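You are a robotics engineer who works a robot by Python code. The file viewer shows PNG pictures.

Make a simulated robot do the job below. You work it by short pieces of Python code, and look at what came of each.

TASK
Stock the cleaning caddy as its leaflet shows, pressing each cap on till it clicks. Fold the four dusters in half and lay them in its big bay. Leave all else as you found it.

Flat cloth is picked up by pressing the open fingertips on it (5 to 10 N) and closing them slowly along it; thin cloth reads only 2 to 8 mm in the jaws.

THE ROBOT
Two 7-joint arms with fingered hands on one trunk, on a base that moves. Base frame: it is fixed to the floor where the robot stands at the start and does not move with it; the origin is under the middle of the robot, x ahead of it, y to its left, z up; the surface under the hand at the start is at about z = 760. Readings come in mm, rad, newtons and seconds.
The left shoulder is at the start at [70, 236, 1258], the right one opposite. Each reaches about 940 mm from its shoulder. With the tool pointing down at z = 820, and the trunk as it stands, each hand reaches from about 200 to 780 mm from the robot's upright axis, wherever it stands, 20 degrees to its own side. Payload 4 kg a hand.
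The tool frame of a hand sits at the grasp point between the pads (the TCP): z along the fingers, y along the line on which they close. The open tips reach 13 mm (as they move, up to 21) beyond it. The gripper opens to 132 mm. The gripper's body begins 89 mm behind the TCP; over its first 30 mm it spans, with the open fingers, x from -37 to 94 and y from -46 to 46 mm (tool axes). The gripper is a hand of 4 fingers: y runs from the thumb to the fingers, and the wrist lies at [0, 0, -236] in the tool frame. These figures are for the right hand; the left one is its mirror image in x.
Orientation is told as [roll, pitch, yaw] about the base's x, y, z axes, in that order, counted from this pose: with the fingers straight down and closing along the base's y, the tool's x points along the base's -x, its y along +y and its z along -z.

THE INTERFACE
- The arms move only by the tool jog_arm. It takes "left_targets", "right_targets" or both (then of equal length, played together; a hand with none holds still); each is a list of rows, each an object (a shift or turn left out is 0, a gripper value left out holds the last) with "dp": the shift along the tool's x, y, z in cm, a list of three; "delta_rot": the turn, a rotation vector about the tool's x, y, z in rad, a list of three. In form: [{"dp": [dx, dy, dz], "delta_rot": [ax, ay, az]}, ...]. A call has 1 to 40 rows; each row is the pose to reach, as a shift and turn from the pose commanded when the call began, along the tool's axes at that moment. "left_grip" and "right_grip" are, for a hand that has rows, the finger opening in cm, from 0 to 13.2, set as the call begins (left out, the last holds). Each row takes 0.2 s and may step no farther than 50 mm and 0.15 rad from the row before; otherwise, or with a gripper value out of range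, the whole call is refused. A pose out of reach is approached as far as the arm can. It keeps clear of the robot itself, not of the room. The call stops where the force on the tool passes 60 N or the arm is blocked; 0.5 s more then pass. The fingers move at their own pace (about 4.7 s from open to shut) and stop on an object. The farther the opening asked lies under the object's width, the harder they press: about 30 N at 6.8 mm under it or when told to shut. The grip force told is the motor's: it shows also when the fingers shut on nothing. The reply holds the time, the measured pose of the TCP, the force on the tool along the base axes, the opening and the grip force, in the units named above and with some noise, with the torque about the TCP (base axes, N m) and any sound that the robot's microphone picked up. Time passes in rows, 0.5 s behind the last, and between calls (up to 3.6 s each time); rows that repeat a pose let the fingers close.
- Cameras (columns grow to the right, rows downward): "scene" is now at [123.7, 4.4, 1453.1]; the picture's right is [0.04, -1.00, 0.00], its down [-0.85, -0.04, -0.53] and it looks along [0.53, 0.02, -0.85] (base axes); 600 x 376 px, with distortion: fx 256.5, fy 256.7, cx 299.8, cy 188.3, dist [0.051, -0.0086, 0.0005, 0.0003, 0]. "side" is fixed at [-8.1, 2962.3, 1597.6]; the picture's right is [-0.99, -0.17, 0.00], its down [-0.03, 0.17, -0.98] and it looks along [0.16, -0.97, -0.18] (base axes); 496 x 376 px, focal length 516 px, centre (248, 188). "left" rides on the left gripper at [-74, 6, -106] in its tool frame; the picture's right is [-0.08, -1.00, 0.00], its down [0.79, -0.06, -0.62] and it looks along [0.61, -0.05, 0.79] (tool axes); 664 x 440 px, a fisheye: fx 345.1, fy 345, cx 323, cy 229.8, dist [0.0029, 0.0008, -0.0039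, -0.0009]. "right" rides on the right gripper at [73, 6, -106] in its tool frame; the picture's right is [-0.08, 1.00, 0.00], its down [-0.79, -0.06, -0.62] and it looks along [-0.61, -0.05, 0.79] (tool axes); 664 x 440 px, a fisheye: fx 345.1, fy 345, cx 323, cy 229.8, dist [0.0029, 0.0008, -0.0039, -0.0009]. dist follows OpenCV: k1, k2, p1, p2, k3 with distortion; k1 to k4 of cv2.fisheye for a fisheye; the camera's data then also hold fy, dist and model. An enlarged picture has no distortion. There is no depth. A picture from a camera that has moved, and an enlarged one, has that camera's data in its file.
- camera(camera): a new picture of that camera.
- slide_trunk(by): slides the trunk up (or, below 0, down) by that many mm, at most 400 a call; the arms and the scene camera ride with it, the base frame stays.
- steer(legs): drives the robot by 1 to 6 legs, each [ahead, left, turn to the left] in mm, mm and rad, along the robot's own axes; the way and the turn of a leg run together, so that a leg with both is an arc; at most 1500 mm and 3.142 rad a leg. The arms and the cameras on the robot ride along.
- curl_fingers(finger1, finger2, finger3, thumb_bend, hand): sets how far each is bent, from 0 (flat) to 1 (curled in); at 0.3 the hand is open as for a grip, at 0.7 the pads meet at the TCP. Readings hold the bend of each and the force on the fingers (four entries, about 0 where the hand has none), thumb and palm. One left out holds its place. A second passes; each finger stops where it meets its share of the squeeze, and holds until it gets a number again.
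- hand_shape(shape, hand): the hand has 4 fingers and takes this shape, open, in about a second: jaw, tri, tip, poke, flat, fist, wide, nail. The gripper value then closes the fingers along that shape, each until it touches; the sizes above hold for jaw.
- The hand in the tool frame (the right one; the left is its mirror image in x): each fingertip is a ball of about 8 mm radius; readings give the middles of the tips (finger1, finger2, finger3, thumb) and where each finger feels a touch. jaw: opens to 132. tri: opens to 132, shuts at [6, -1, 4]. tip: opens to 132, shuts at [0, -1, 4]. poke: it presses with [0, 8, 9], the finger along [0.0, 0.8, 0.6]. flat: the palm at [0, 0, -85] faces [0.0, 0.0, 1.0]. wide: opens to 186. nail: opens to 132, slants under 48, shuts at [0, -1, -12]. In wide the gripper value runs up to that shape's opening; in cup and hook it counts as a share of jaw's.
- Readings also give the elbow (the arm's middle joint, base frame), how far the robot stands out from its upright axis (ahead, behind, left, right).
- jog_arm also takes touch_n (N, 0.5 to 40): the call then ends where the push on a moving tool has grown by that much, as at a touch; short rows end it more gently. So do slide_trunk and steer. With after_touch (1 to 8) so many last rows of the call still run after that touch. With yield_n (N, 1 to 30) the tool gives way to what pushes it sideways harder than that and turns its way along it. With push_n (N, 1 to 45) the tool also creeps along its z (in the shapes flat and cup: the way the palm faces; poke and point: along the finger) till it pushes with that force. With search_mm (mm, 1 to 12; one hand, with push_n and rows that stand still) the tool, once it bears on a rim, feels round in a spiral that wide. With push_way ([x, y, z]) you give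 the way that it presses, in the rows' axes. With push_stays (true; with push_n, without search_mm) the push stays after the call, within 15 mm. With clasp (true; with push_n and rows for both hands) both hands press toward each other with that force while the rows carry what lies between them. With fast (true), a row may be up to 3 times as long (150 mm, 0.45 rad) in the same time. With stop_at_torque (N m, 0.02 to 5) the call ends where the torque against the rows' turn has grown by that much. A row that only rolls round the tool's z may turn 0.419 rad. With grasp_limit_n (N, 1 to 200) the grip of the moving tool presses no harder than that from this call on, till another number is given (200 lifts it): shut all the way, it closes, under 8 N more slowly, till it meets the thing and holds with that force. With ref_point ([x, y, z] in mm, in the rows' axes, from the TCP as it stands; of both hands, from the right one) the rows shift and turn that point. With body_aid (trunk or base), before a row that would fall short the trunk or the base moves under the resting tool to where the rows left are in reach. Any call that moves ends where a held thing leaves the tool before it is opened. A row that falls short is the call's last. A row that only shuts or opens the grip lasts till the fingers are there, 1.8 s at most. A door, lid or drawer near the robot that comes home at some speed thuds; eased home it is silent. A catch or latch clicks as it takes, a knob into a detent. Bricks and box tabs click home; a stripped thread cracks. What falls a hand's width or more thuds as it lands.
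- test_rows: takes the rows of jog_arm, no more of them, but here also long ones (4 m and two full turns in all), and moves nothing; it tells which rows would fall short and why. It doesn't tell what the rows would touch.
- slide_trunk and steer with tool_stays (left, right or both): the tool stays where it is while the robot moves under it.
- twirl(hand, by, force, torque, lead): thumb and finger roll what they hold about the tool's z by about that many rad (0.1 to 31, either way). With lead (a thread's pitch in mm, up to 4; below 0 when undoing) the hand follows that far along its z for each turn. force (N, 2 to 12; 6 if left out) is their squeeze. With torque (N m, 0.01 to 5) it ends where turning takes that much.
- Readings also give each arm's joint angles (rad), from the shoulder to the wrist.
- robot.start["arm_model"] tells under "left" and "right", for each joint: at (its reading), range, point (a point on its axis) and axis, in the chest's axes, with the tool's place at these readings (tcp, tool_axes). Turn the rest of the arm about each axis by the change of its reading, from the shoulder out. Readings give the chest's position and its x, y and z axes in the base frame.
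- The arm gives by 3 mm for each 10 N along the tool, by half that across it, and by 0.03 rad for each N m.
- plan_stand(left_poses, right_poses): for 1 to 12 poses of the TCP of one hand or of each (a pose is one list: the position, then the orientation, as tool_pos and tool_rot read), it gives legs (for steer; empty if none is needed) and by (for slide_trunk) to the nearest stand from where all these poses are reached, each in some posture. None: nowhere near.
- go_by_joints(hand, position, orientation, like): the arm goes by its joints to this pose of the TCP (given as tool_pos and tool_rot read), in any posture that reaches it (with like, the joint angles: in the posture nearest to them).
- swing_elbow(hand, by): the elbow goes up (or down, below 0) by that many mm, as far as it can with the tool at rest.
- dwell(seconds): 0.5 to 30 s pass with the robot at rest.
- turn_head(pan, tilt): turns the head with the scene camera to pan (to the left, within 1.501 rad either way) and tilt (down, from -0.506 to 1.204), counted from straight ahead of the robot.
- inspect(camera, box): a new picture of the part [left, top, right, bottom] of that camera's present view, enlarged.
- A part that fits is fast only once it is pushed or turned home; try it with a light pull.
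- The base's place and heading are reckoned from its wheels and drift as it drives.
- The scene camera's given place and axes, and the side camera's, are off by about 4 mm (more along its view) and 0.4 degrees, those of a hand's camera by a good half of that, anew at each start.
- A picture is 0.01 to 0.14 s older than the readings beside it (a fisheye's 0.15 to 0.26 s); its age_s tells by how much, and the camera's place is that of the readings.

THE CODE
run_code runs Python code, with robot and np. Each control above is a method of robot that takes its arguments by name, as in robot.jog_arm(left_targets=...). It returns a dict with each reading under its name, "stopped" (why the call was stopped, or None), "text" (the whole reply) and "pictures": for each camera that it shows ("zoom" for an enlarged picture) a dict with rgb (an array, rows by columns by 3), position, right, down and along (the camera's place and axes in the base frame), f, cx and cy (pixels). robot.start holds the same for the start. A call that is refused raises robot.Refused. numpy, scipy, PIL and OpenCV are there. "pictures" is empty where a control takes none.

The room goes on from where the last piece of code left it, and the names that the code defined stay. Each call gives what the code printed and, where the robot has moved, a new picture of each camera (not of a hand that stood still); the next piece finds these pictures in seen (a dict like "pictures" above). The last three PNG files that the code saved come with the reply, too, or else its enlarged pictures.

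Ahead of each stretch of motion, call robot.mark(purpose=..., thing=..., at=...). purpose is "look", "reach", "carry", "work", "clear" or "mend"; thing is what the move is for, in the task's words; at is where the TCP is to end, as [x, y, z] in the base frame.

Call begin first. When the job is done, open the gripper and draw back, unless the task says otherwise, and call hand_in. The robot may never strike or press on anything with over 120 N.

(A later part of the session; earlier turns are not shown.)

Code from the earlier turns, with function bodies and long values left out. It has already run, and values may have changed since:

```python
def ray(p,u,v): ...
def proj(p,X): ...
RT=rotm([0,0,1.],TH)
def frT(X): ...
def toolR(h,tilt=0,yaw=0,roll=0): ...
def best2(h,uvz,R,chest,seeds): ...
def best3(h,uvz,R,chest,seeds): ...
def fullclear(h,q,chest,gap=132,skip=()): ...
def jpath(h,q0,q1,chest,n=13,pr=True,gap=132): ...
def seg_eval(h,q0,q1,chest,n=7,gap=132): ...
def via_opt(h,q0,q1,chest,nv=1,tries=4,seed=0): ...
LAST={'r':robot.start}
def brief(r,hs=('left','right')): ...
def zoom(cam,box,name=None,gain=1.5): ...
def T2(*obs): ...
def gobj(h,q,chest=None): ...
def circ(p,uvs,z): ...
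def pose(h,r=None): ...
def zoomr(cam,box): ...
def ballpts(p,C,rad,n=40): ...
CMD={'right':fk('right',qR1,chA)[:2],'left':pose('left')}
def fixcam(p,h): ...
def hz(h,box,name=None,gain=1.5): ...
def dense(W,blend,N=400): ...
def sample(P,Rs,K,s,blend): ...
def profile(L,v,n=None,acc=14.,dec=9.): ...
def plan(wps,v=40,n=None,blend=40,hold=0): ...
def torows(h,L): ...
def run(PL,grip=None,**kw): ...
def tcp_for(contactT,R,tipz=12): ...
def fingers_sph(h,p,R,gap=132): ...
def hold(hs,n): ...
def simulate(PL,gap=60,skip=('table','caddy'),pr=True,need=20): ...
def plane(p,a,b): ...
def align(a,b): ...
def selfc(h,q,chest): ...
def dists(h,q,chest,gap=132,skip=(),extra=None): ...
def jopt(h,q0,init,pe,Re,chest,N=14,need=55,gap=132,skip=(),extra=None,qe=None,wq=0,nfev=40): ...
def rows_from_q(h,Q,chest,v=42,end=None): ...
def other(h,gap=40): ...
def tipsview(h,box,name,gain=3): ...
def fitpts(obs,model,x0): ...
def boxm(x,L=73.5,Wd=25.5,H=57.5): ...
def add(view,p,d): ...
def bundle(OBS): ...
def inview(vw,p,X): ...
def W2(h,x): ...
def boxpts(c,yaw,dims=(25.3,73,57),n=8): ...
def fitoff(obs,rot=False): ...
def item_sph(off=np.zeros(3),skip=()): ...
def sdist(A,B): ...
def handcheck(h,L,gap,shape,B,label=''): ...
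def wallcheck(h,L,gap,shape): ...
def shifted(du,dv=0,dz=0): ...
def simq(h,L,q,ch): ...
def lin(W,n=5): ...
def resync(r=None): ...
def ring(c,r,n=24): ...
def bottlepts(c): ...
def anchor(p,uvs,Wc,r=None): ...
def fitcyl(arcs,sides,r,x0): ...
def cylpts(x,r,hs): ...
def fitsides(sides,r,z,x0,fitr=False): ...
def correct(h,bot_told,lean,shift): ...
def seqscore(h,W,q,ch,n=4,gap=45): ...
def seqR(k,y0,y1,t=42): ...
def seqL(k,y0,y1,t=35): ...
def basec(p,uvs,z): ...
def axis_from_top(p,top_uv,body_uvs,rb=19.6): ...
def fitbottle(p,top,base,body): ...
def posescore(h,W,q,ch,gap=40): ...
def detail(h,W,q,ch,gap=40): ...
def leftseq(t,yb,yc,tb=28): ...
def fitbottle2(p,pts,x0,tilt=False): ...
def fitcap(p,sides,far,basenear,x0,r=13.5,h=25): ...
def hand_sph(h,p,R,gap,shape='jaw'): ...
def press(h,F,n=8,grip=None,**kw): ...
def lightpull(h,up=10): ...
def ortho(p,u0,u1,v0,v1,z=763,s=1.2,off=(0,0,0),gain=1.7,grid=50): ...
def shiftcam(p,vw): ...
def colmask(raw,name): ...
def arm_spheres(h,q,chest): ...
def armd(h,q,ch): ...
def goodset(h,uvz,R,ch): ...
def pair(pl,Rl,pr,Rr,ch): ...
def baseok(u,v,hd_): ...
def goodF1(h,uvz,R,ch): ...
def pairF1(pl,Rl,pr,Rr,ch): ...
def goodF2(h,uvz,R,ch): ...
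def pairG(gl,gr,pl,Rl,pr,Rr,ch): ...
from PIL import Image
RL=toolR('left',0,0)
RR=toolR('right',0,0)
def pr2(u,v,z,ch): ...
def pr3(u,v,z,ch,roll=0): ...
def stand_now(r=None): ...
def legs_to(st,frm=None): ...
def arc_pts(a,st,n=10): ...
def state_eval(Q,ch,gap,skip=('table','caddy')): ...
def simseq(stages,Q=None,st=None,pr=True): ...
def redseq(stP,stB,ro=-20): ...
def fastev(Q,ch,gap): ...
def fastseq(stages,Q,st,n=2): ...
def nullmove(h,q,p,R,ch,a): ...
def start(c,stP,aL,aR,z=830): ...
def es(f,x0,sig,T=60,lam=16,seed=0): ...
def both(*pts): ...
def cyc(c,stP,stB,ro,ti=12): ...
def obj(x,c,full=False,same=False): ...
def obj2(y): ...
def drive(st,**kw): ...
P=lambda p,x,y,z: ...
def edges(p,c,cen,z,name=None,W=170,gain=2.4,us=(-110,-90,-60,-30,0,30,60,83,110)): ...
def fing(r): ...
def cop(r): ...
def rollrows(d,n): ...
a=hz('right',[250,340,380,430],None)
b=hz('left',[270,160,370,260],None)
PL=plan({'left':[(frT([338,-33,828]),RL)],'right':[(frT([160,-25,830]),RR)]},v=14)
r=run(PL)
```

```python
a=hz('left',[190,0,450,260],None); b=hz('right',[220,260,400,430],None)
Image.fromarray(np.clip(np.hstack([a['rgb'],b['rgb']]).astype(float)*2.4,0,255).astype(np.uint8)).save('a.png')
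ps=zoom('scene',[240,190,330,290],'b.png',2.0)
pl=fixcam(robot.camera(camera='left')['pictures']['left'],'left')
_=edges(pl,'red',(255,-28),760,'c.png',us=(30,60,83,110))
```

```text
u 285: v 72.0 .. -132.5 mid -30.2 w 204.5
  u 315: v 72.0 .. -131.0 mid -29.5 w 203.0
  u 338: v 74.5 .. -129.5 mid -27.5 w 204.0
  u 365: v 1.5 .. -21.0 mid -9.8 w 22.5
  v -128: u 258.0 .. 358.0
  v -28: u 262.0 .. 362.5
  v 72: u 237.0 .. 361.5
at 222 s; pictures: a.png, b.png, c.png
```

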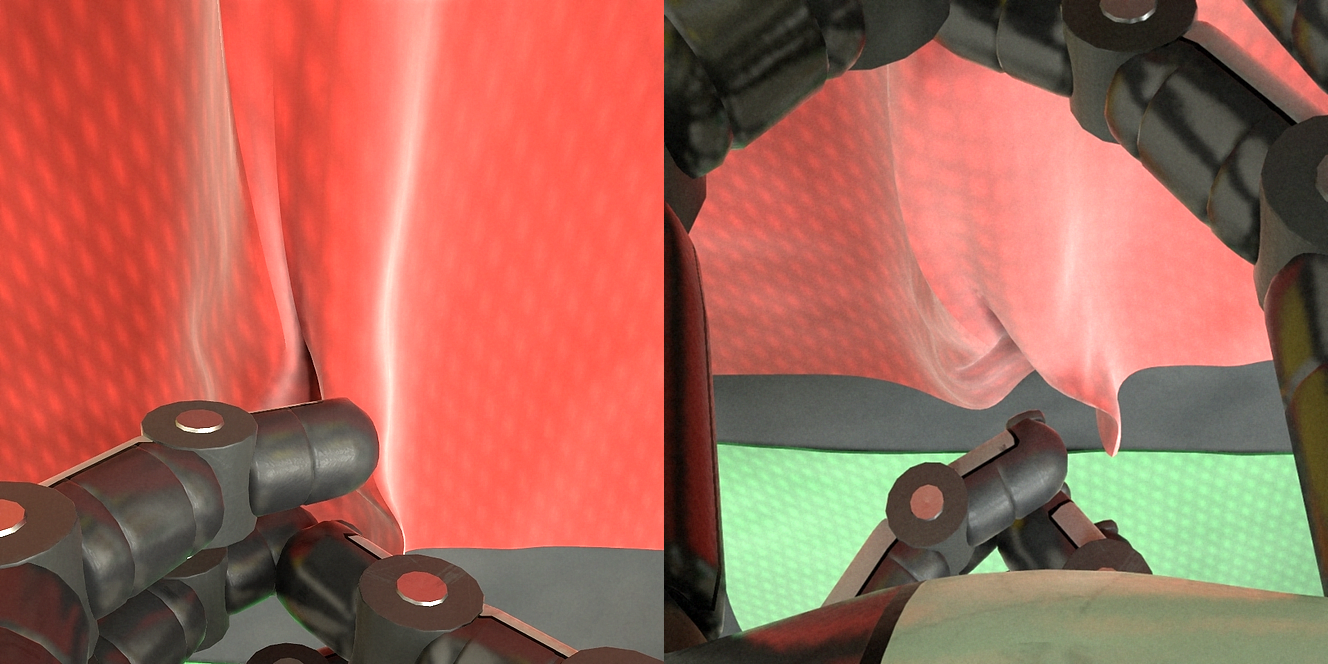

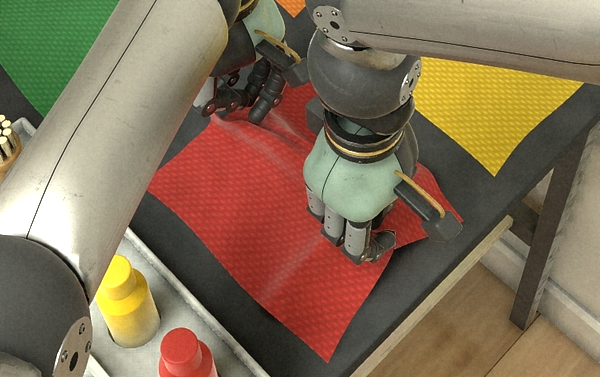

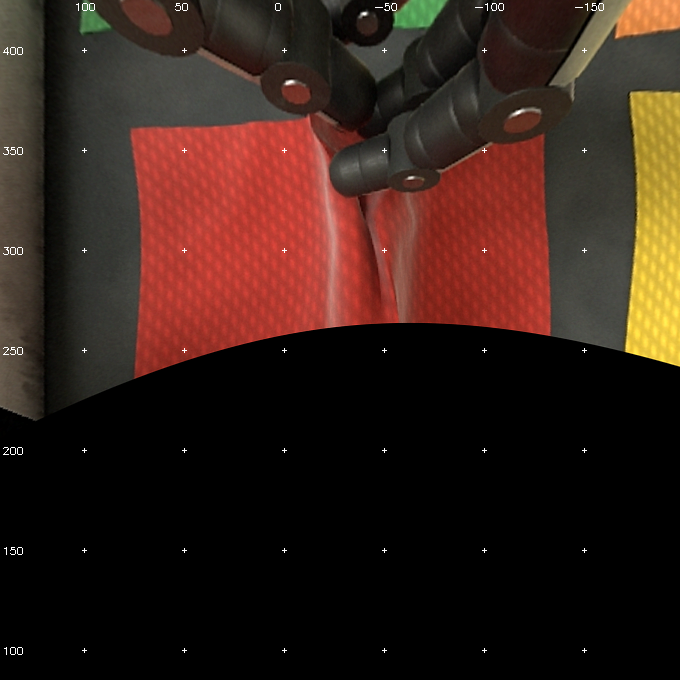

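```python
RLp=toolR('left',0,0,0.6); RRp=toolR('right',0,0,1.75)
robot.mark(purpose='mend',thing='red duster',at=frT([326,-39,772]).tolist())
L=plan({'left':[(frT([330,-38,800]),RLp),(frT([326,-39,778]),RLp)]},v=8,n=11,blend=10)
QQ=simulate(L,58)
handcheck('left',L['left'],58,'jaw',hand_sph('right',*pose('right'),3),'hands')
r=run(L,{'left':58})
r=run(hold(['left'],4),push_n=4); print(r['left_torque'])
```

```text
sim left 11 rows clear (83, 'chest', 4, 0) margin (0.3, 2, 10) err 0.1 q [ 0.69 -0.1  -0.1   0.66  0.1  -1.36 -0.64]
   hands [13, 11, 11, 10, 10, 11, 12, 13, 15, 16, 17] (10.6, 25, 27)
t=224.9 stopped=None base=[-239.0, 352.9, -0.797]
 left T[325.6 -39.4 778.1] rot[-0.012  0.002 -3.062] F[ 0.2 -0.7  0. ] gap 57.6 gf 0.0 q[ 0.67 -0.1  -0.11  0.7   0.1  -1.38 -0.63] ["left joints allow a turn about the tool's z of: [3.316, -1.745]", 'stops so far: 1']
    left off target [-0.4 -0.4  0.1] clear [('chest', 83, 4), ('bottles', 117, 27)]
t=226.0 stopped=None base=[-239.0, 352.9, -0.797]
 left T[325.8 -39.2 773.1] rot[-0.008  0.002 -3.059] F[ 0.4 -0.8  2.6] gap 57.6 gf 0.0 q[ 0.68 -0.1  -0.11  0.66  0.09 -1.35 -0.63] ["left joints allow a turn about the tool's z of: [3.142, -2.094]", 'stops so far: 1']
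    left off target [-0.2 -0.2 -4.9] clear [('chest', 85, 4), ('bottles', 118, 27)]
[0.04, 0.06, 0.01]
at 226 s; pictures: scene, left, side
```

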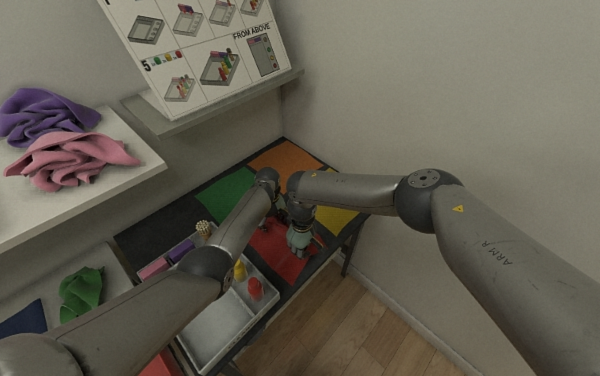

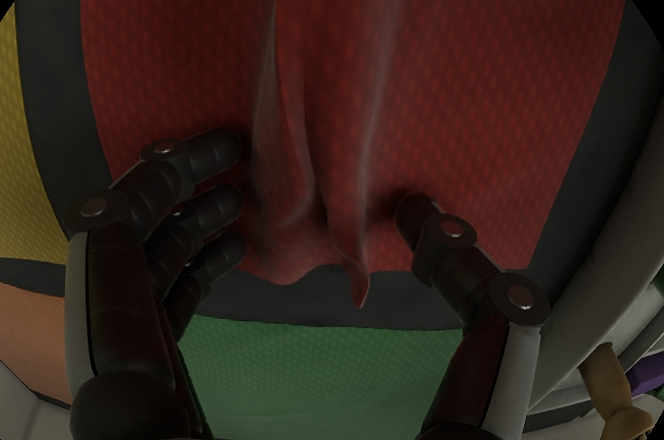

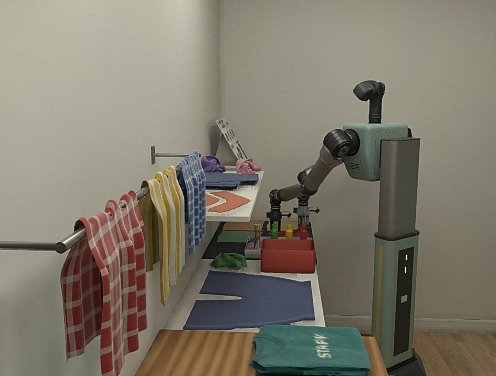

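```python
r=run(hold(['left'],9),{'left':102},push_n=4); print(r['left_torque'],r['left_fingertips'])
```

```text
t=229.2 stopped=None base=[-239.0, 352.9, -0.797]
 left T[325.9 -40.2 772.5] rot[-0.008  0.003 -3.061] F[ 0.4 -2.3  2.8] gap 98.4 gf 1.3 q[ 0.69 -0.1  -0.11  0.66  0.09 -1.35 -0.63] ["left joints allow a turn about the tool's z of: [3.142, -4.189]", 'stops so far: 1']
    left off target [ 0.1 -1.  -0.6] clear [('chest', 85, 4), ('bottles', 114, 28)]
[0.05, -0.02, 0.02] [[-22.9, 57.2, 4.7], [-0.2, 57.1, 5.6], [23.4, 59.7, 6.3], [-0.1, -55.2, 4.4]]
at 229 s; pictures: scene, left, side
```

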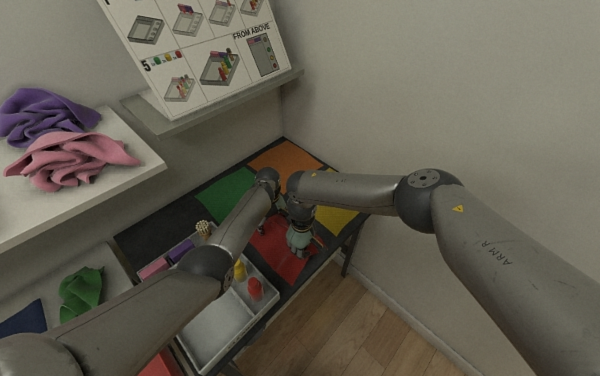

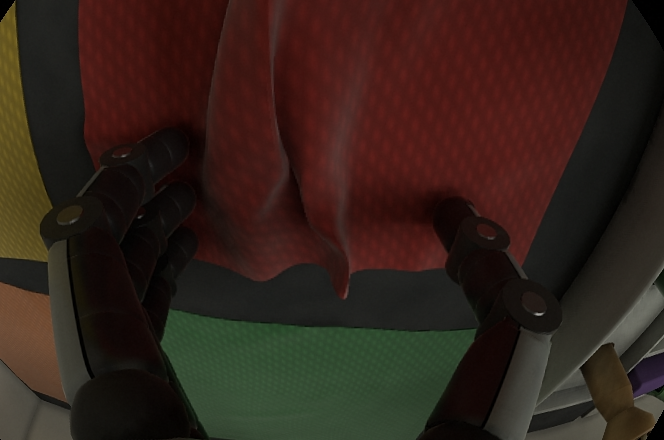

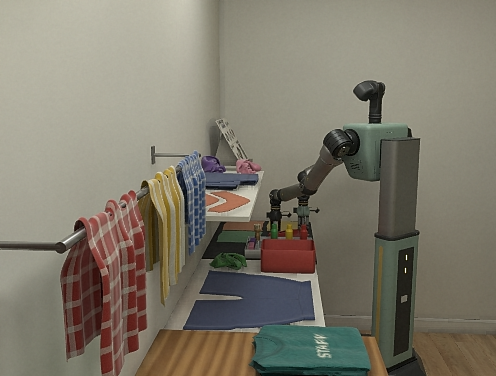

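```python
pz=hz('left',[150,120,450,340],'a.png',3.0)
pl=fixcam(robot.camera(camera='left')['pictures']['left'],'left')
_=edges(pl,'red',(255,-28),760,'c.png',us=(30,50,70,90))
b=hz('right',[200,270,420,430],'b.png',2.2)
```

```text
u 285: v 69.0 .. -137.5 mid -34.2 w 206.5
  u 305: v 68.0 .. -141.5 mid -36.8 w 209.5
  u 325: v 68.0 .. -110.5 mid -21.2 w 178.5
  u 345: v 69.5 .. -100.5 mid -15.5 w 170.0
  v -128: u 244.5 .. 306.0
  v -28: u 249.0 .. 381.5
  v 72: u 217.0 .. 258.5
at 229 s; pictures: a.png, c.png, b.png
```

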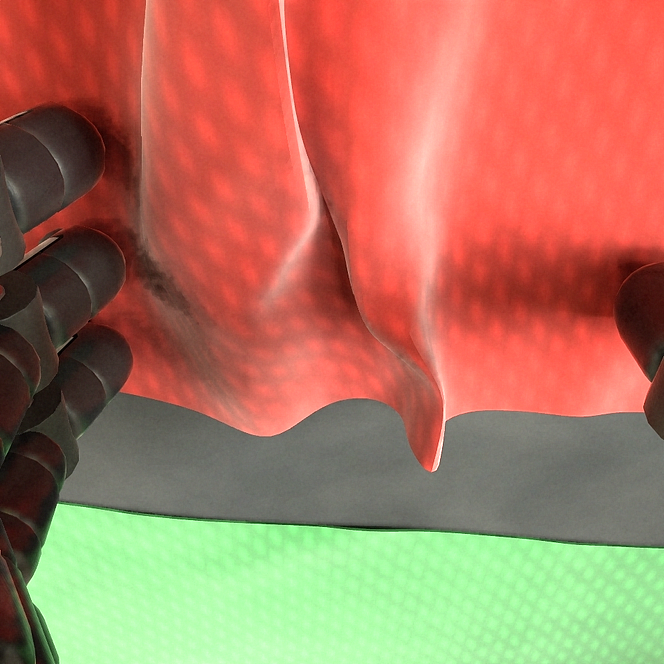

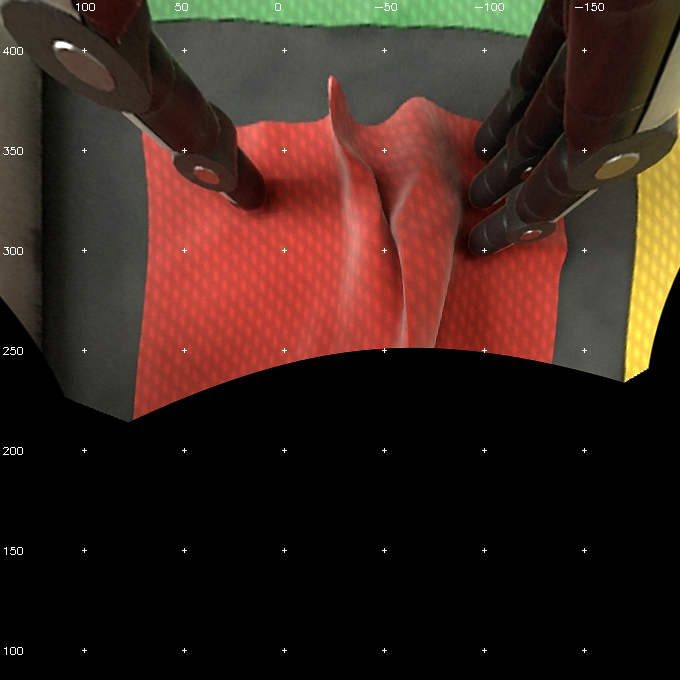

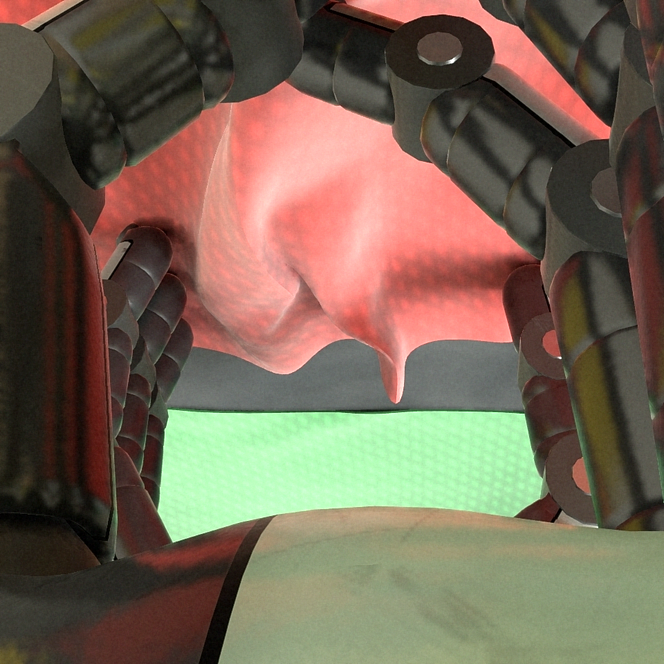

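```python
CMD['left']=(CMD['left'][0],RLp)
a=frT([326,-41,792]); b=frT([326,-44,792])
L=plan({'left':[(a,RLp)]},v=10)['left']; L+=[(a+(b-a)*t,RLp) for t in np.linspace(0,1,9)[1:]]; L+=[(frT([326,-44,z]),RLp) for z in (789,784,779.5)]
# fingers start to narrow only once they are off the cloth
r=run({'left':L[:2]})
r=run({'left':L[2:]},{'left':32})
r=run(hold(['left'],5),push_n=7); _=cop(r) if 'right_torque' in r else None
```

```text
t=230.1 stopped=None base=[-239.0, 352.9, -0.797]
 left T[325.8 -39.1 785.3] rot[-0.01   0.003 -3.061] F[ 0.1 -0.7 -0.3] gap 101.8 gf 0.1 q[ 0.66 -0.1  -0.12  0.73  0.1  -1.41 -0.63] ["left joints allow a turn about the tool's z of: [3.316, -1.571]", 'stops so far: 1']
    left off target [-0.2  1.7 -2.1] clear [('chest', 82, 4), ('bottles', 112, 28)]
t=233.5 stopped=None base=[-239.0, 352.9, -0.797]
 left T[325.2 -42.3 776.8] rot[-0.012  0.002 -3.061] F[ 0.1 -0.8  0.2] gap 32.0 gf 0.1 q[ 0.69 -0.11 -0.11  0.66  0.09 -1.36 -0.62] ["left joints allow a turn about the tool's z of: [3.142, -1.745]", 'stops so far: 1']
    left off target [-0.8  1.7 -2.7] clear [('chest', 85, 4), ('bottles', 124, 27)]
t=235.0 stopped=None base=[-239.0, 352.9, -0.797]
 left T[326.1 -42.7 772.7] rot[-0.011  0.003 -3.06 ] F[-1.   0.5  7.7] gap 32.4 gf 0.1 q[ 0.71 -0.11 -0.11  0.62  0.09 -1.34 -0.62] ["left joints allow a turn about the tool's z of: [3.142, -4.189]", 'stops so far: 1']
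    left off target [ 0.1  1.3 -6.8] clear [('chest', 88, 4), ('bottles', 124, 27)]
   left F [-1.   0.6  7.7] cop v 16 u -11
   right F [ 0.2 -0.3 -0.3] cop v 55 u -8
at 235 s; pictures: scene, left, side
```

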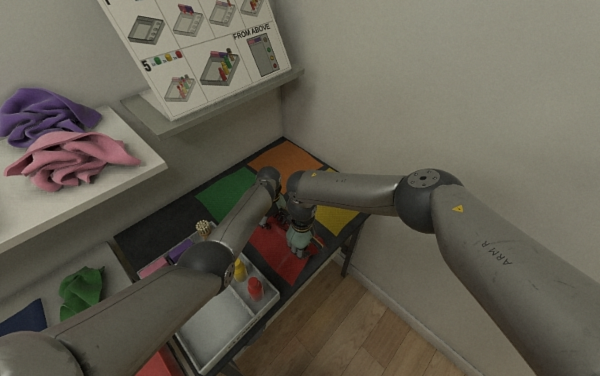

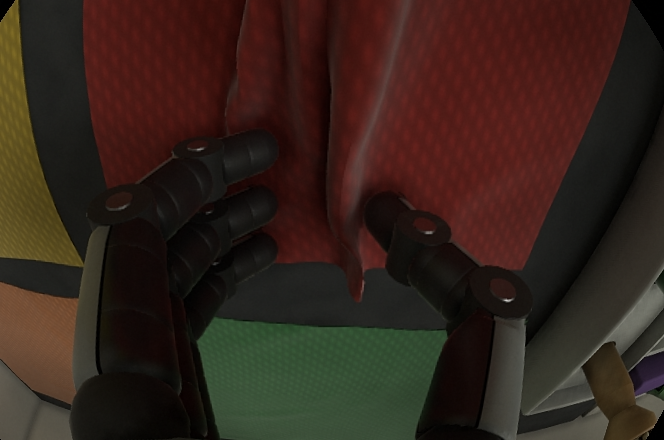

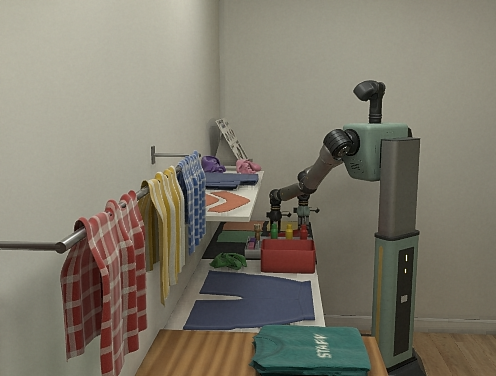

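```python
robot.mark(purpose='work',thing='red duster',at=frT([326,-43,772]).tolist())
r=run(hold(['left'],6),{'left':13},push_n=6); print(r['left_torque'],r['left_fingertips'])
b=hz('left',[220,120,430,320],'a.png',3.0)
```

```text
t=237.9 stopped=None base=[-238.9, 352.8, -0.797]
 left T[326.1 -43.4 771.6] rot[-0.009  0.003 -3.061] F[-0.8 -1.6  6. ] gap 8.6 gf 1.2 q[ 0.7  -0.11 -0.11  0.62  0.09 -1.33 -0.62] ["left joints allow a turn about the tool's z of: [3.142, -4.189]", 'stops so far: 1']
    left off target [-0.1 -0.7 -1.1] clear [('chest', 88, 4), ('bottles', 128, 27)]
[0.09, 0.03, -0.02] [[-22.8, 8.2, 4.2], [0.0, 7.6, 4.0], [22.8, 7.2, 4.1], [0.9, -13.3, 2.6]]
at 238 s; pictures: scene, left, side, a.png
```

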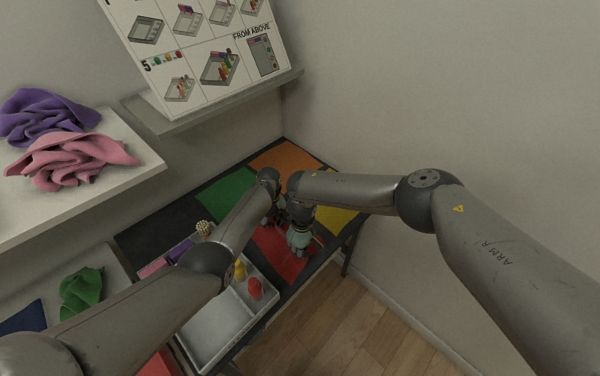

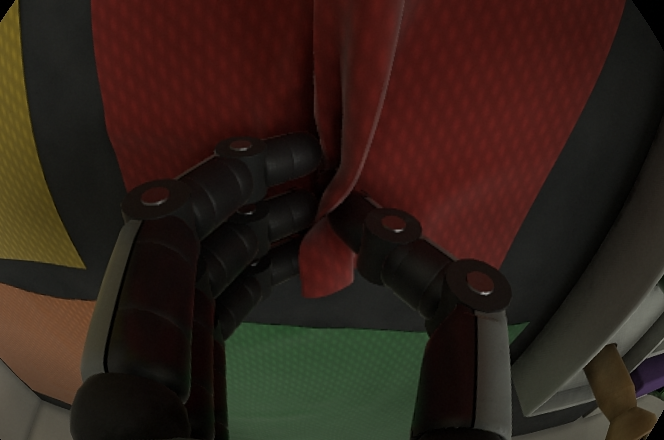

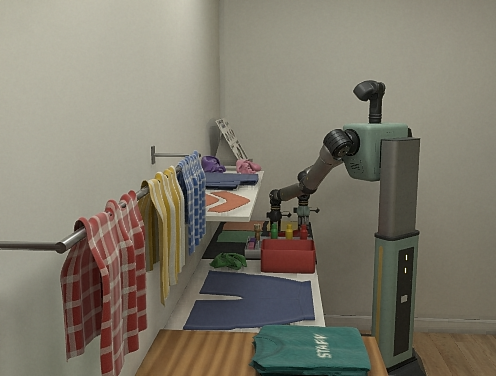

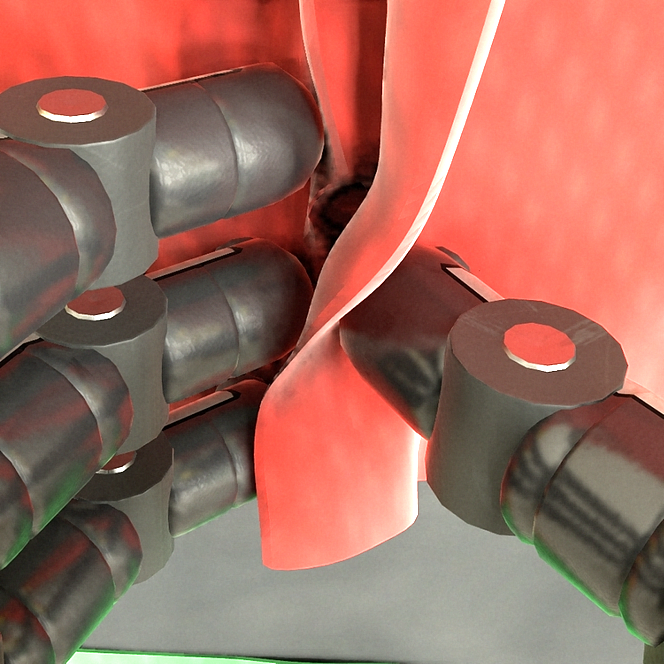

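```python
r=run(hold(['left'],5),{'left':0},grasp_limit_n=12); print(r['left_fingertips'],r['left_finger forces'])
PL=plan({'left':[(frT([330,-38,800]),RL),(frT([334,-33,845]),RL)],'right':[(frT([158,-26,820]),RR),(frT([158,-27,846]),RR)]},v=14,blend=20)
simulate(PL,5); print([int(sdist(hand_sph('left',*a,3),hand_sph('right',*b,3))[0]) for a,b in zip(PL['left'],PL['right'])])
r=run(PL); fing(r)
```

```text
t=239.5 stopped=None base=[-239.0, 352.9, -0.797]
 left T[326.1 -43.2 771.2] rot[-0.009  0.003 -3.061] F[-0.8 -1.3  5.2] gap 6.0 gf 11.6 q[ 0.7  -0.11 -0.11  0.62  0.09 -1.33 -0.62] ["left joints allow a turn about the tool's z of: [3.142, -4.189]", 'stops so far: 1']
    left off target [ 0.   0.2 -0.4] clear [('chest', 88, 4), ('bottles', 128, 27)]
[[-23.0, 4.3, 3.0], [0.0, 7.6, 4.0], [22.8, 3.5, 3.1], [0.4, -9.9, 0.5]] [0.0, 0.0, 0.0, 0.0, 0.1, 0.1]
 sim left 7 rows clear (78, 'chest', 4, 6) margin (0.3, 2, 0) err 0.1 q [ 0.62 -0.08 -0.11  0.97  0.09 -1.59 -0.65]
 sim right 7 rows clear (111, 'bottles', 24, 0) margin (0.29, 2, 0) err 0.1 q [ 1.36 -0.07 -1.99  1.05 -1.11  0.01  0.28]
[20, 16, 14, 12, 12, 11, 11]
t=241.8 stopped=None base=[-239.0, 352.9, -0.797]
 left T[334.  -31.5 842.1] rot[-0.003 -0.005 -3.059] F[-1.3 -0.9 -0.3] gap 0.6 gf 11.3 q[ 0.61 -0.08 -0.11  0.98  0.08 -1.6  -0.64]
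 right T[157.7 -27.2 846.4] rot[ 0.    -0.004  0.082] F[ 1.1  0.4 -0.4] gap 1.2 gf 25.4 q[ 1.36 -0.05 -1.98  1.08 -1.12 -0.    0.29] ["left joints allow a turn about the tool's z of: [3.84, -2.443]", "right joints allow a turn about the tool's z of: [3.142, -3.665]", 'stops so far: 1']
    left off target [-0.   1.5 -2.9] clear [('chest', 77, 4), ('bottles', 117, 27)]
    right off target [-0.3 -0.2  0.4] clear [('bottles', 112, 24), ('chest', 155, 4)]
   left ff [0.0, 0.0, 0.0, 0.0, 0.0, 0.0] tips [[-23.0, 3.6, 2.9], [0.2, 9.5, 5.8], [23.2, 0.7, 3.3], [0.6, -7.8, 1.0]] mean None
   right ff [0.0, 0.0, 0.0, 0.0, 0.1, 0.1] tips [[23.2, -3.9, -0.5], [-0.5, 6.2, 7.0], [-23.5, -10.7, -1.0], [-0.3, -8.0, 0.3]] mean None
at 242 s; pictures: scene, right, left, side
```

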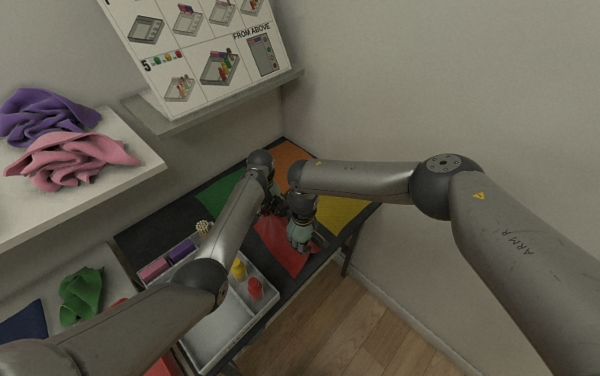

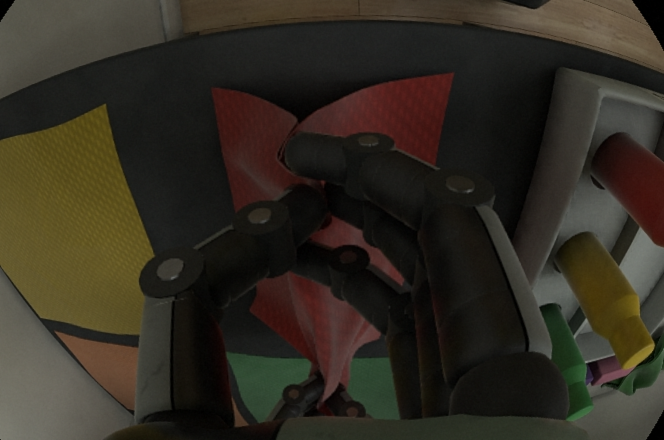

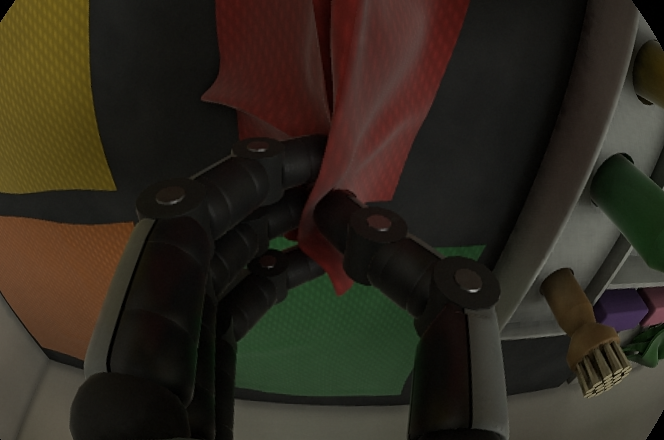

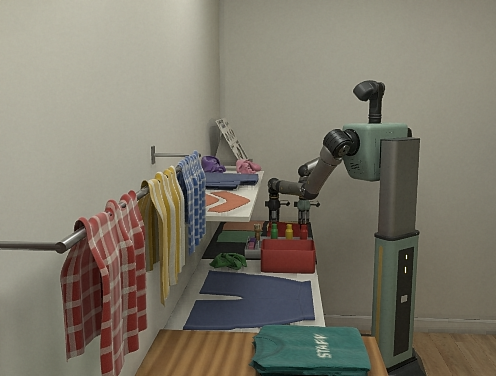

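```python
resync()
def two(uL,uR,*pts):
    "pts: (du,v,z,roll,tilt)"
    return {h:[(frT([u0+p[0],p[1],p[2]]),toolR(h,p[4],0,p[3])) for p in pts] for h,u0 in (('left',uL),('right',uR))}
def hd(PL,gap=3): return [int(sdist(hand_sph('left',*a,gap),hand_sph('right',*b,gap))[0]) for a,b in zip(PL['left'],PL['right'])]
PL=plan(two(333,160.5,(0,-29,890,-3,3),(-2,-25,1012,-14,12)),v=28,blend=30)
simulate(PL,5); print(hd(PL))
robot.mark(purpose='carry',thing='red duster',at=frT([331,-25,1012]).tolist())
r=run(PL,grasp_limit_n=12); fing(r)
ps=zoom('scene',[215,150,365,300],'b.png',2.0)
```

```text
sim left 9 rows clear (69, 'chest', 4, 3) margin (0.19, 6, 7) err 0.1 q [ 0.48  0.01 -0.21  1.66  0.12 -1.82 -0.58]
 sim right 9 rows clear (113, 'bottles', 24, 0) margin (0.18, 5, 8) err 0.2 q [ 1.65  0.1  -1.84  1.66 -1.29 -0.27  0.65]
[12, 10, 9, 10, 12, 14, 16, 18, 18]
t=245.0 stopped=None base=[-239.0, 352.9, -0.797]
 left T[ 331.8  -25.2 1012.6] rot[ 0.248  0.206 -3.014] F[-0.4 -0.8 -0.2] gap 0.0 gf 12.3 q[ 0.48  0.01 -0.22  1.67  0.12 -1.82 -0.58]
 right T[ 159.   -24.9 1012. ] rot[-0.248 -0.195  0.129] F[-0.2 -0.1  0.1] gap 0.0 gf 12.1 q[ 1.7   0.08 -1.9   1.68 -1.25 -0.22  0.69] ["left joints allow a turn about the tool's z of: [2.967, -4.363]", "right joints allow a turn about the tool's z of: [2.269, -4.014]", 'stops so far: 1']
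    left off target [ 0.8 -0.2  0.6] clear [('chest', 72, 4), ('shelfU', 120, 11)]
    right off target [0.5 0.1 0. ] clear [('chest', 172, 4), ('bottles', 177, 19)]
   left ff [0.1, 0.1, 0.1, 0.1, 0.0, 0.0] tips [[-22.7, 0.1, 3.4], [0.4, 9.3, 6.7], [23.2, -1.9, 3.0], [-0.3, -7.3, 1.6]] mean None
   right ff [0.0, 0.0, 0.1, 0.0, 0.1, 0.0] tips [[23.5, -0.3, 1.9], [-0.5, 6.2, 7.0], [-22.4, -7.0, 2.1], [-1.0, -9.5, 1.1]] mean None
at 245 s; pictures: scene, right, left, side, b.png
```

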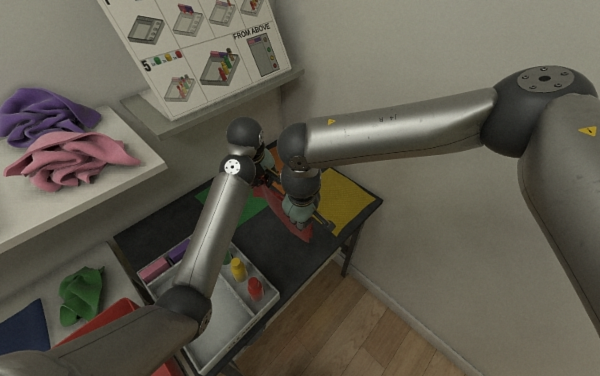

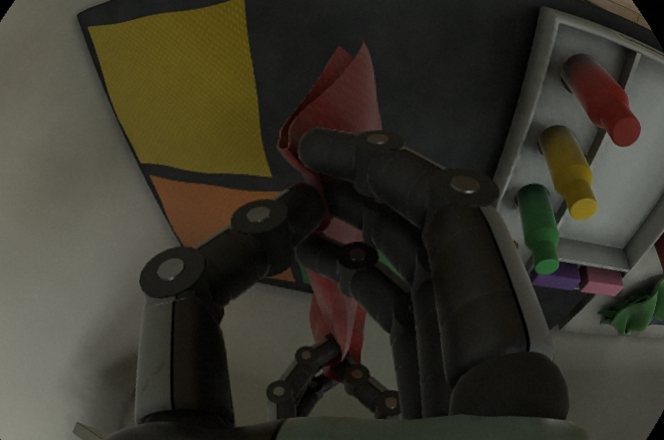

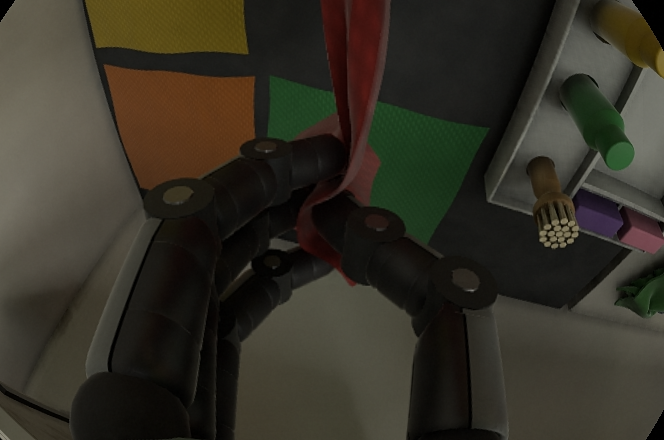

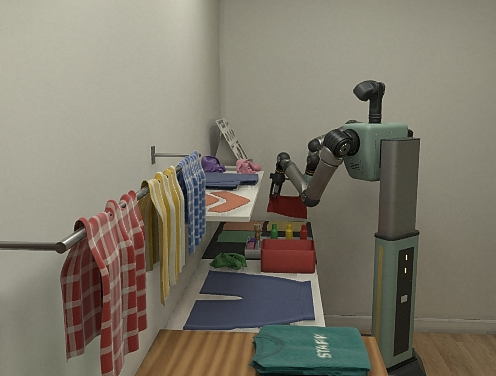

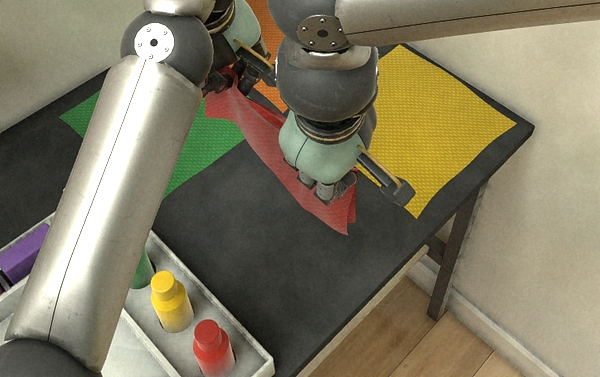

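```python
pz=zoom('side',[245,175,330,240],'a.png',2.2)
def onv(p,x,y,v):
    o,d=ray(p,x,y); o=o@RT; d=d@RT; return (o+d*(v-o[1])/d[1]).round(0)
raw=np.clip(pz['rgb']*2.2,0,255).astype(np.uint8); m=colmask(raw,'red'); ys,xs_=np.where(m); print(raw.shape)
for x in np.linspace(xs_.min()+3,xs_.max()-3,9).astype(int):
    c=np.where(m[:,x])[0]; print(onv(pz,x,c.max(),-25),onv(pz,x,c.min(),-25))
print(proj(pz,[pose('left')[0],pose('right')[0],frT([246,168,889]),frT([166,168,889])]))
b=hz('right',[240,20,420,200],None); c=hz('left',[250,0,450,300],None)
Image.fromarray(np.clip(np.hstack([b['rgb'],c['rgb']]).astype(float)*3,0,255).astype(np.uint8)).save('b.png')
```

```text
(376, 496, 3)
[373. -25. 914.] [373. -25. 943.]
[345. -25. 916.] [ 345.  -25. 1024.]
[316. -25. 909.] [ 317.  -25. 1021.]
[286. -25. 901.] [ 288.  -25. 1016.]
[258. -25. 895.] [ 259.  -25. 1014.]
[229. -25. 889.] [ 231.  -25. 1013.]
[200. -25. 885.] [ 202.  -25. 1013.]
[171. -25. 883.] [173. -25. 986.]
[142. -25. 880.] [143. -25. 953.]
[[172.235 122.322]
 [343.425 125.799]
 [253.557 289.42 ]
 [337.631 291.211]]
at 245 s; pictures: a.png, b.png
```

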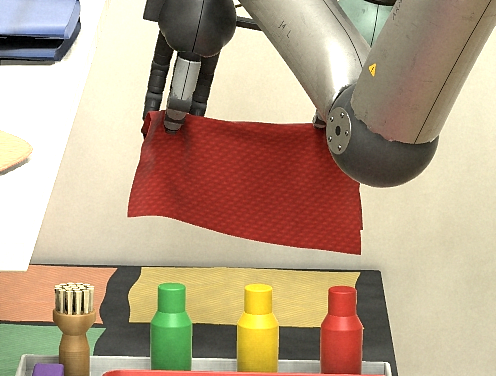

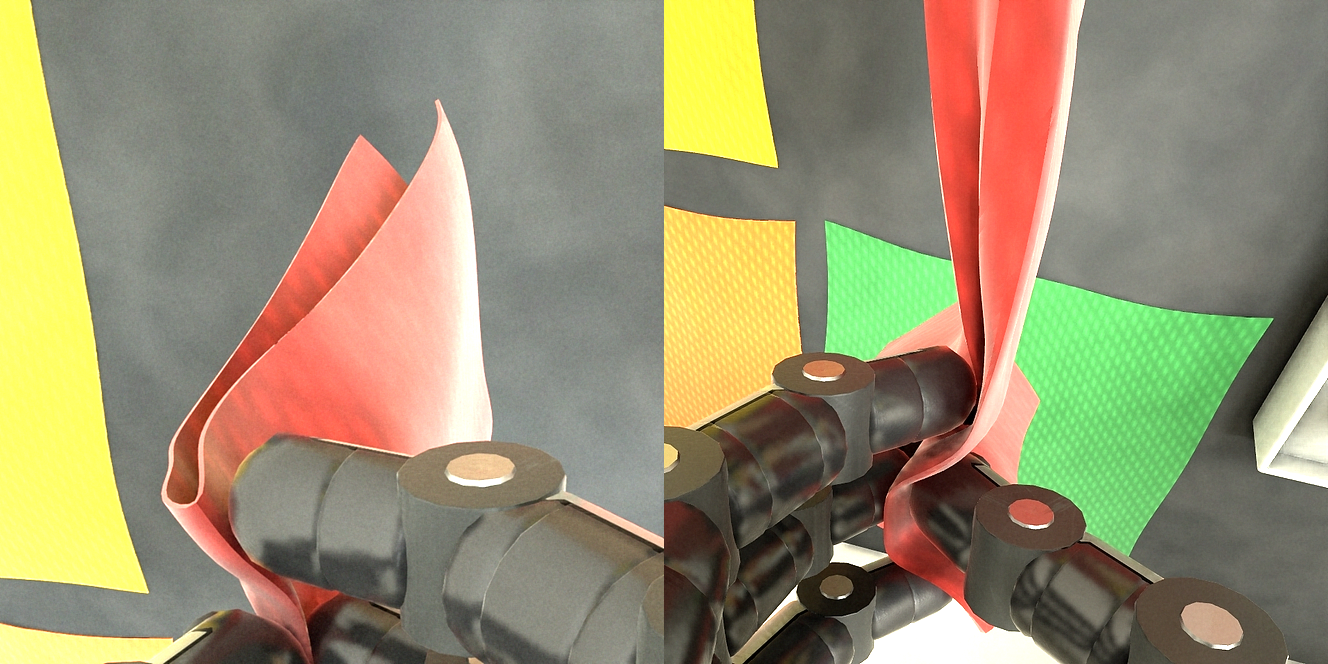

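```python
def twoT(*pts):
    "pts: (uL,uR,vL,vR,zL,zR,roll,tilt) table frame"
    return {'left':[(np.array([p[0],p[2],p[4]],float),toolR('left',p[7],0,p[6])) for p in pts],'right':[(np.array([p[1],p[3],p[5]],float),toolR('right',p[7],0,p[6])) for p in pts]}
def toB(W): return {h:[(frT(p),R) for p,R in w] for h,w in W.items()}
for vb in (616,640):
  print(vb)
  seq=[('up','arms',twoT((330,160,-25,-25,1012,1040,-14,12)),3),('drive','base',(-207,vb,-50.4,109),3),
     ('low','arms',twoT((338,168,226,224,915,940,-5,11),(339,168,228,224,868,897,0,6)),3),
     ('lay','arms',twoT((340,168,290,290,830,850,8,3),(340,167,340,346,780,780,20,0)),3),
     ('ret','arms',twoT((340,165,335,340,815,815,15,0),(335,155,300,300,925,925,-5,10)),20)]
  _=simseq(seq)
```

```text
616
up       lt(46, 'arm', -1) lm(0.19, 6) rt(81, 'arm', -1) rm(0.19, 5) as(66.5, 9, 10) hs(21.1, 3, 15) E0.0 
         [ 0.47  0.01 -0.21  1.66  0.12 -1.82 -0.58] [ 1.74  0.09 -1.87  1.69 -1.27 -0.18  0.69]
drive    lt(28, 'shelfU', 17) lm(0.19, 6) rt(81, 'arm', -1) rm(0.19, 5) as(74.4, 9, 10) hs(35.5, 3, 15) E0.0 
         [ 0.47  0.01 -0.21  1.66  0.12 -1.82 -0.58] [ 1.74  0.09 -1.87  1.69 -1.27 -0.18  0.69]
low      lt(-4, 'bottles', 25) lm(0.21, 6) rt(14, 'bottles', 28) rm(0.23, 5) as(65.5, 9, 10) hs(26.4, 3, 15) E0.2 
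         [ 0.56 -0.02 -0.22  1.14  0.09 -1.64 -0.58] [ 1.47  0.04 -1.97  1.28 -1.06 -0.02  0.39]
lay      lt(3, 'bottles', 24) lm(0.29, 6) rt(10, 'bottles', 28) rm(0.2, 2) as(56.8, 9, 10) hs(9.5, 3, 15) E0.2 
         [ 0.56  0.05 -0.26  0.86  0.07 -1.71 -0.59] [ 1.17 -0.2  -2.04  0.79 -0.96  0.32  0.21]
ret      lt(19, 'bin', 27) lm(0.19, 6) rt(14, 'bin', 18) rm(0.21, 2) as(56.9, 9, 10) hs(9.8, 3, 15) E0.2 
         [ 0.33  0.07 -0.18  1.65  0.1  -1.8  -0.62] [ 1.5   0.01 -1.92  1.58 -1.14 -0.25  0.67]
640
up       lt(46, 'arm', -1) lm(0.19, 6) rt(81, 'arm', -1) rm(0.19, 5) as(66.5, 9, 10) hs(21.1, 3, 15) E0.0 
         [ 0.47  0.01 -0.21  1.66  0.12 -1.82 -0.58] [ 1.74  0.09 -1.87  1.69 -1.27 -0.18  0.69]
drive    lt(28, 'shelfU', 17) lm(0.19, 6) rt(81, 'arm', -1) rm(0.19, 5) as(74.4, 9, 10) hs(35.5, 3, 15) E0.0 
         [ 0.47  0.01 -0.21  1.66  0.12 -1.82 -0.58] [ 1.74  0.09 -1.87  1.69 -1.27 -0.18  0.69]
low      lt(-4, 'bottles', 25) lm(0.22, 6) rt(14, 'bottles', 28) rm(0.23, 5) as(65.7, 9, 10) hs(26.4, 3, 15) E0.2 
         [ 0.63 -0.05 -0.23  1.01  0.09 -1.6  -0.56] [ 1.48  0.05 -1.98  1.23 -1.05  0.01  0.33]
lay      lt(3, 'bottles', 24) lm(0.33, 6) rt(10, 'bottles', 28) rm(0.2, 2) as(57.6, 9, 10) hs(9.5, 3, 15) E0.2 
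         [ 0.65  0.01 -0.27  0.71  0.07 -1.65 -0.57] [ 1.18 -0.2  -2.06  0.73 -0.96  0.37  0.16]
ret      lt(19, 'bin', 27) lm(0.22, 6) rt(14, 'bin', 18) rm(0.22, 2) as(57.9, 9, 10) hs(9.8, 3, 15) E0.2 
         [ 0.38  0.06 -0.21  1.57  0.1  -1.78 -0.59] [ 1.5   0.05 -1.92  1.56 -1.13 -0.23  0.61]
at 245 s; pictures: none, as the robot has not moved
```

```python
PL=plan({'right':toB(twoT((330,161,-25,-25,1012,1040,-14,12)))['right']},v=20)
r=run(PL)
robot.mark(purpose='carry',thing='red duster',at=frT([332,235,1012]).tolist())
s=stand_now(); r=drive((s[0],s[1]+258,s[2],s[3]))
```

```text
t=246.4 stopped=None base=[-239.0, 352.9, -0.797]
 right T[ 161.   -24.8 1039.8] rot[-0.248 -0.195  0.129] F[-0.1 -0.1 -0.6] gap 0.0 gf 12.3 q[ 1.79  0.07 -1.92  1.7  -1.23 -0.14  0.72] ["right joints allow a turn about the tool's z of: [2.269, -4.014]", 'stops so far: 1']
    right off target [ 0.   0.2 -0.2] clear [('chest', 168, 4), ('head', 193, 4)]
leg [-198.834  164.406    0.   ]
t=249.1 stopped=None base=[-261.5, 605.4, -0.792]
 left T[ 329.3  231.6 1012.3] rot[ 0.253  0.204 -3.009] F[-0.6 -0.7  0.2] gap 0.0 gf 11.6 q[ 0.47  0.01 -0.22  1.67  0.12 -1.82 -0.58]
 right T[ 159.5  231.2 1040. ] rot[-0.252 -0.201  0.137] F[0.3 0.1 0.2] gap 0.0 gf 12.0 q[ 1.79  0.07 -1.92  1.7  -1.23 -0.15  0.72] ['stops so far: 1']
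[-209.6  618.4  -50.1  110.5]
at 250 s; pictures: scene, right, left, side
```

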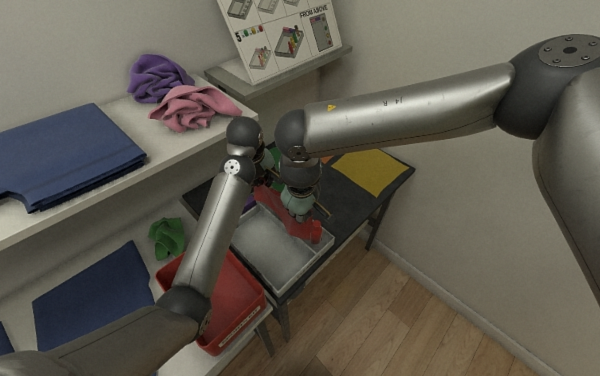

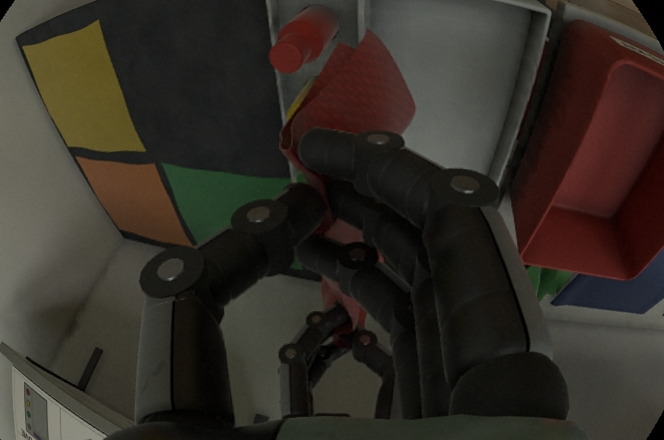

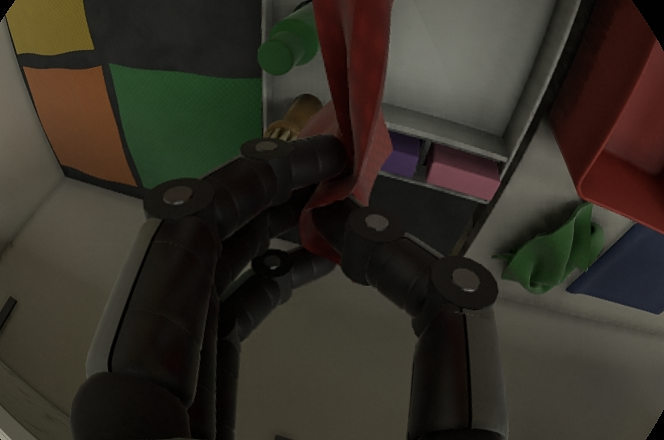

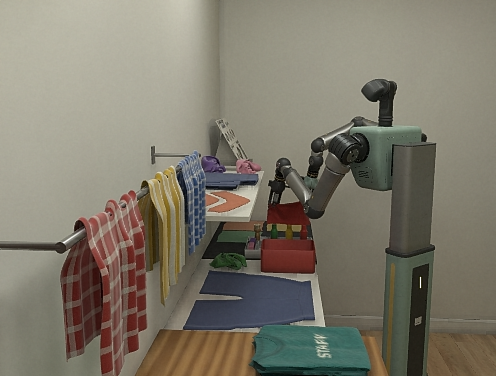

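```python
def bayviews(name,z=806,u0=80,u1=500,v0=100,v1=440,s=1.3,gain=2.3):
    pr_=fixcam(robot.camera(camera='right')['pictures']['right'],'right'); pl_=fixcam(robot.camera(camera='left')['pictures']['left'],'left')
    uv=proj(seen['scene'],[frT([u,v,z]) for u in (u0,u1) for v in (v0,v1)]); b=[int(max(0,uv[:,0].min())),int(max(0,uv[:,1].min())),int(min(600,uv[:,0].max())),int(min(376,uv[:,1].max()))]
    ps_=zoom('scene',b,None)
    ims=[ortho(p,u0,u1,v0,v1,z=z,s=s,gain=g)[0] for p,g in ((pr_,gain),(pl_,gain),(ps_,gain*0.8))]
    Image.fromarray(np.hstack(ims)).save(name); return pr_,pl_,ps_
_=bayviews('a.png')
```

```text
at 251 s; pictures: a.png
```

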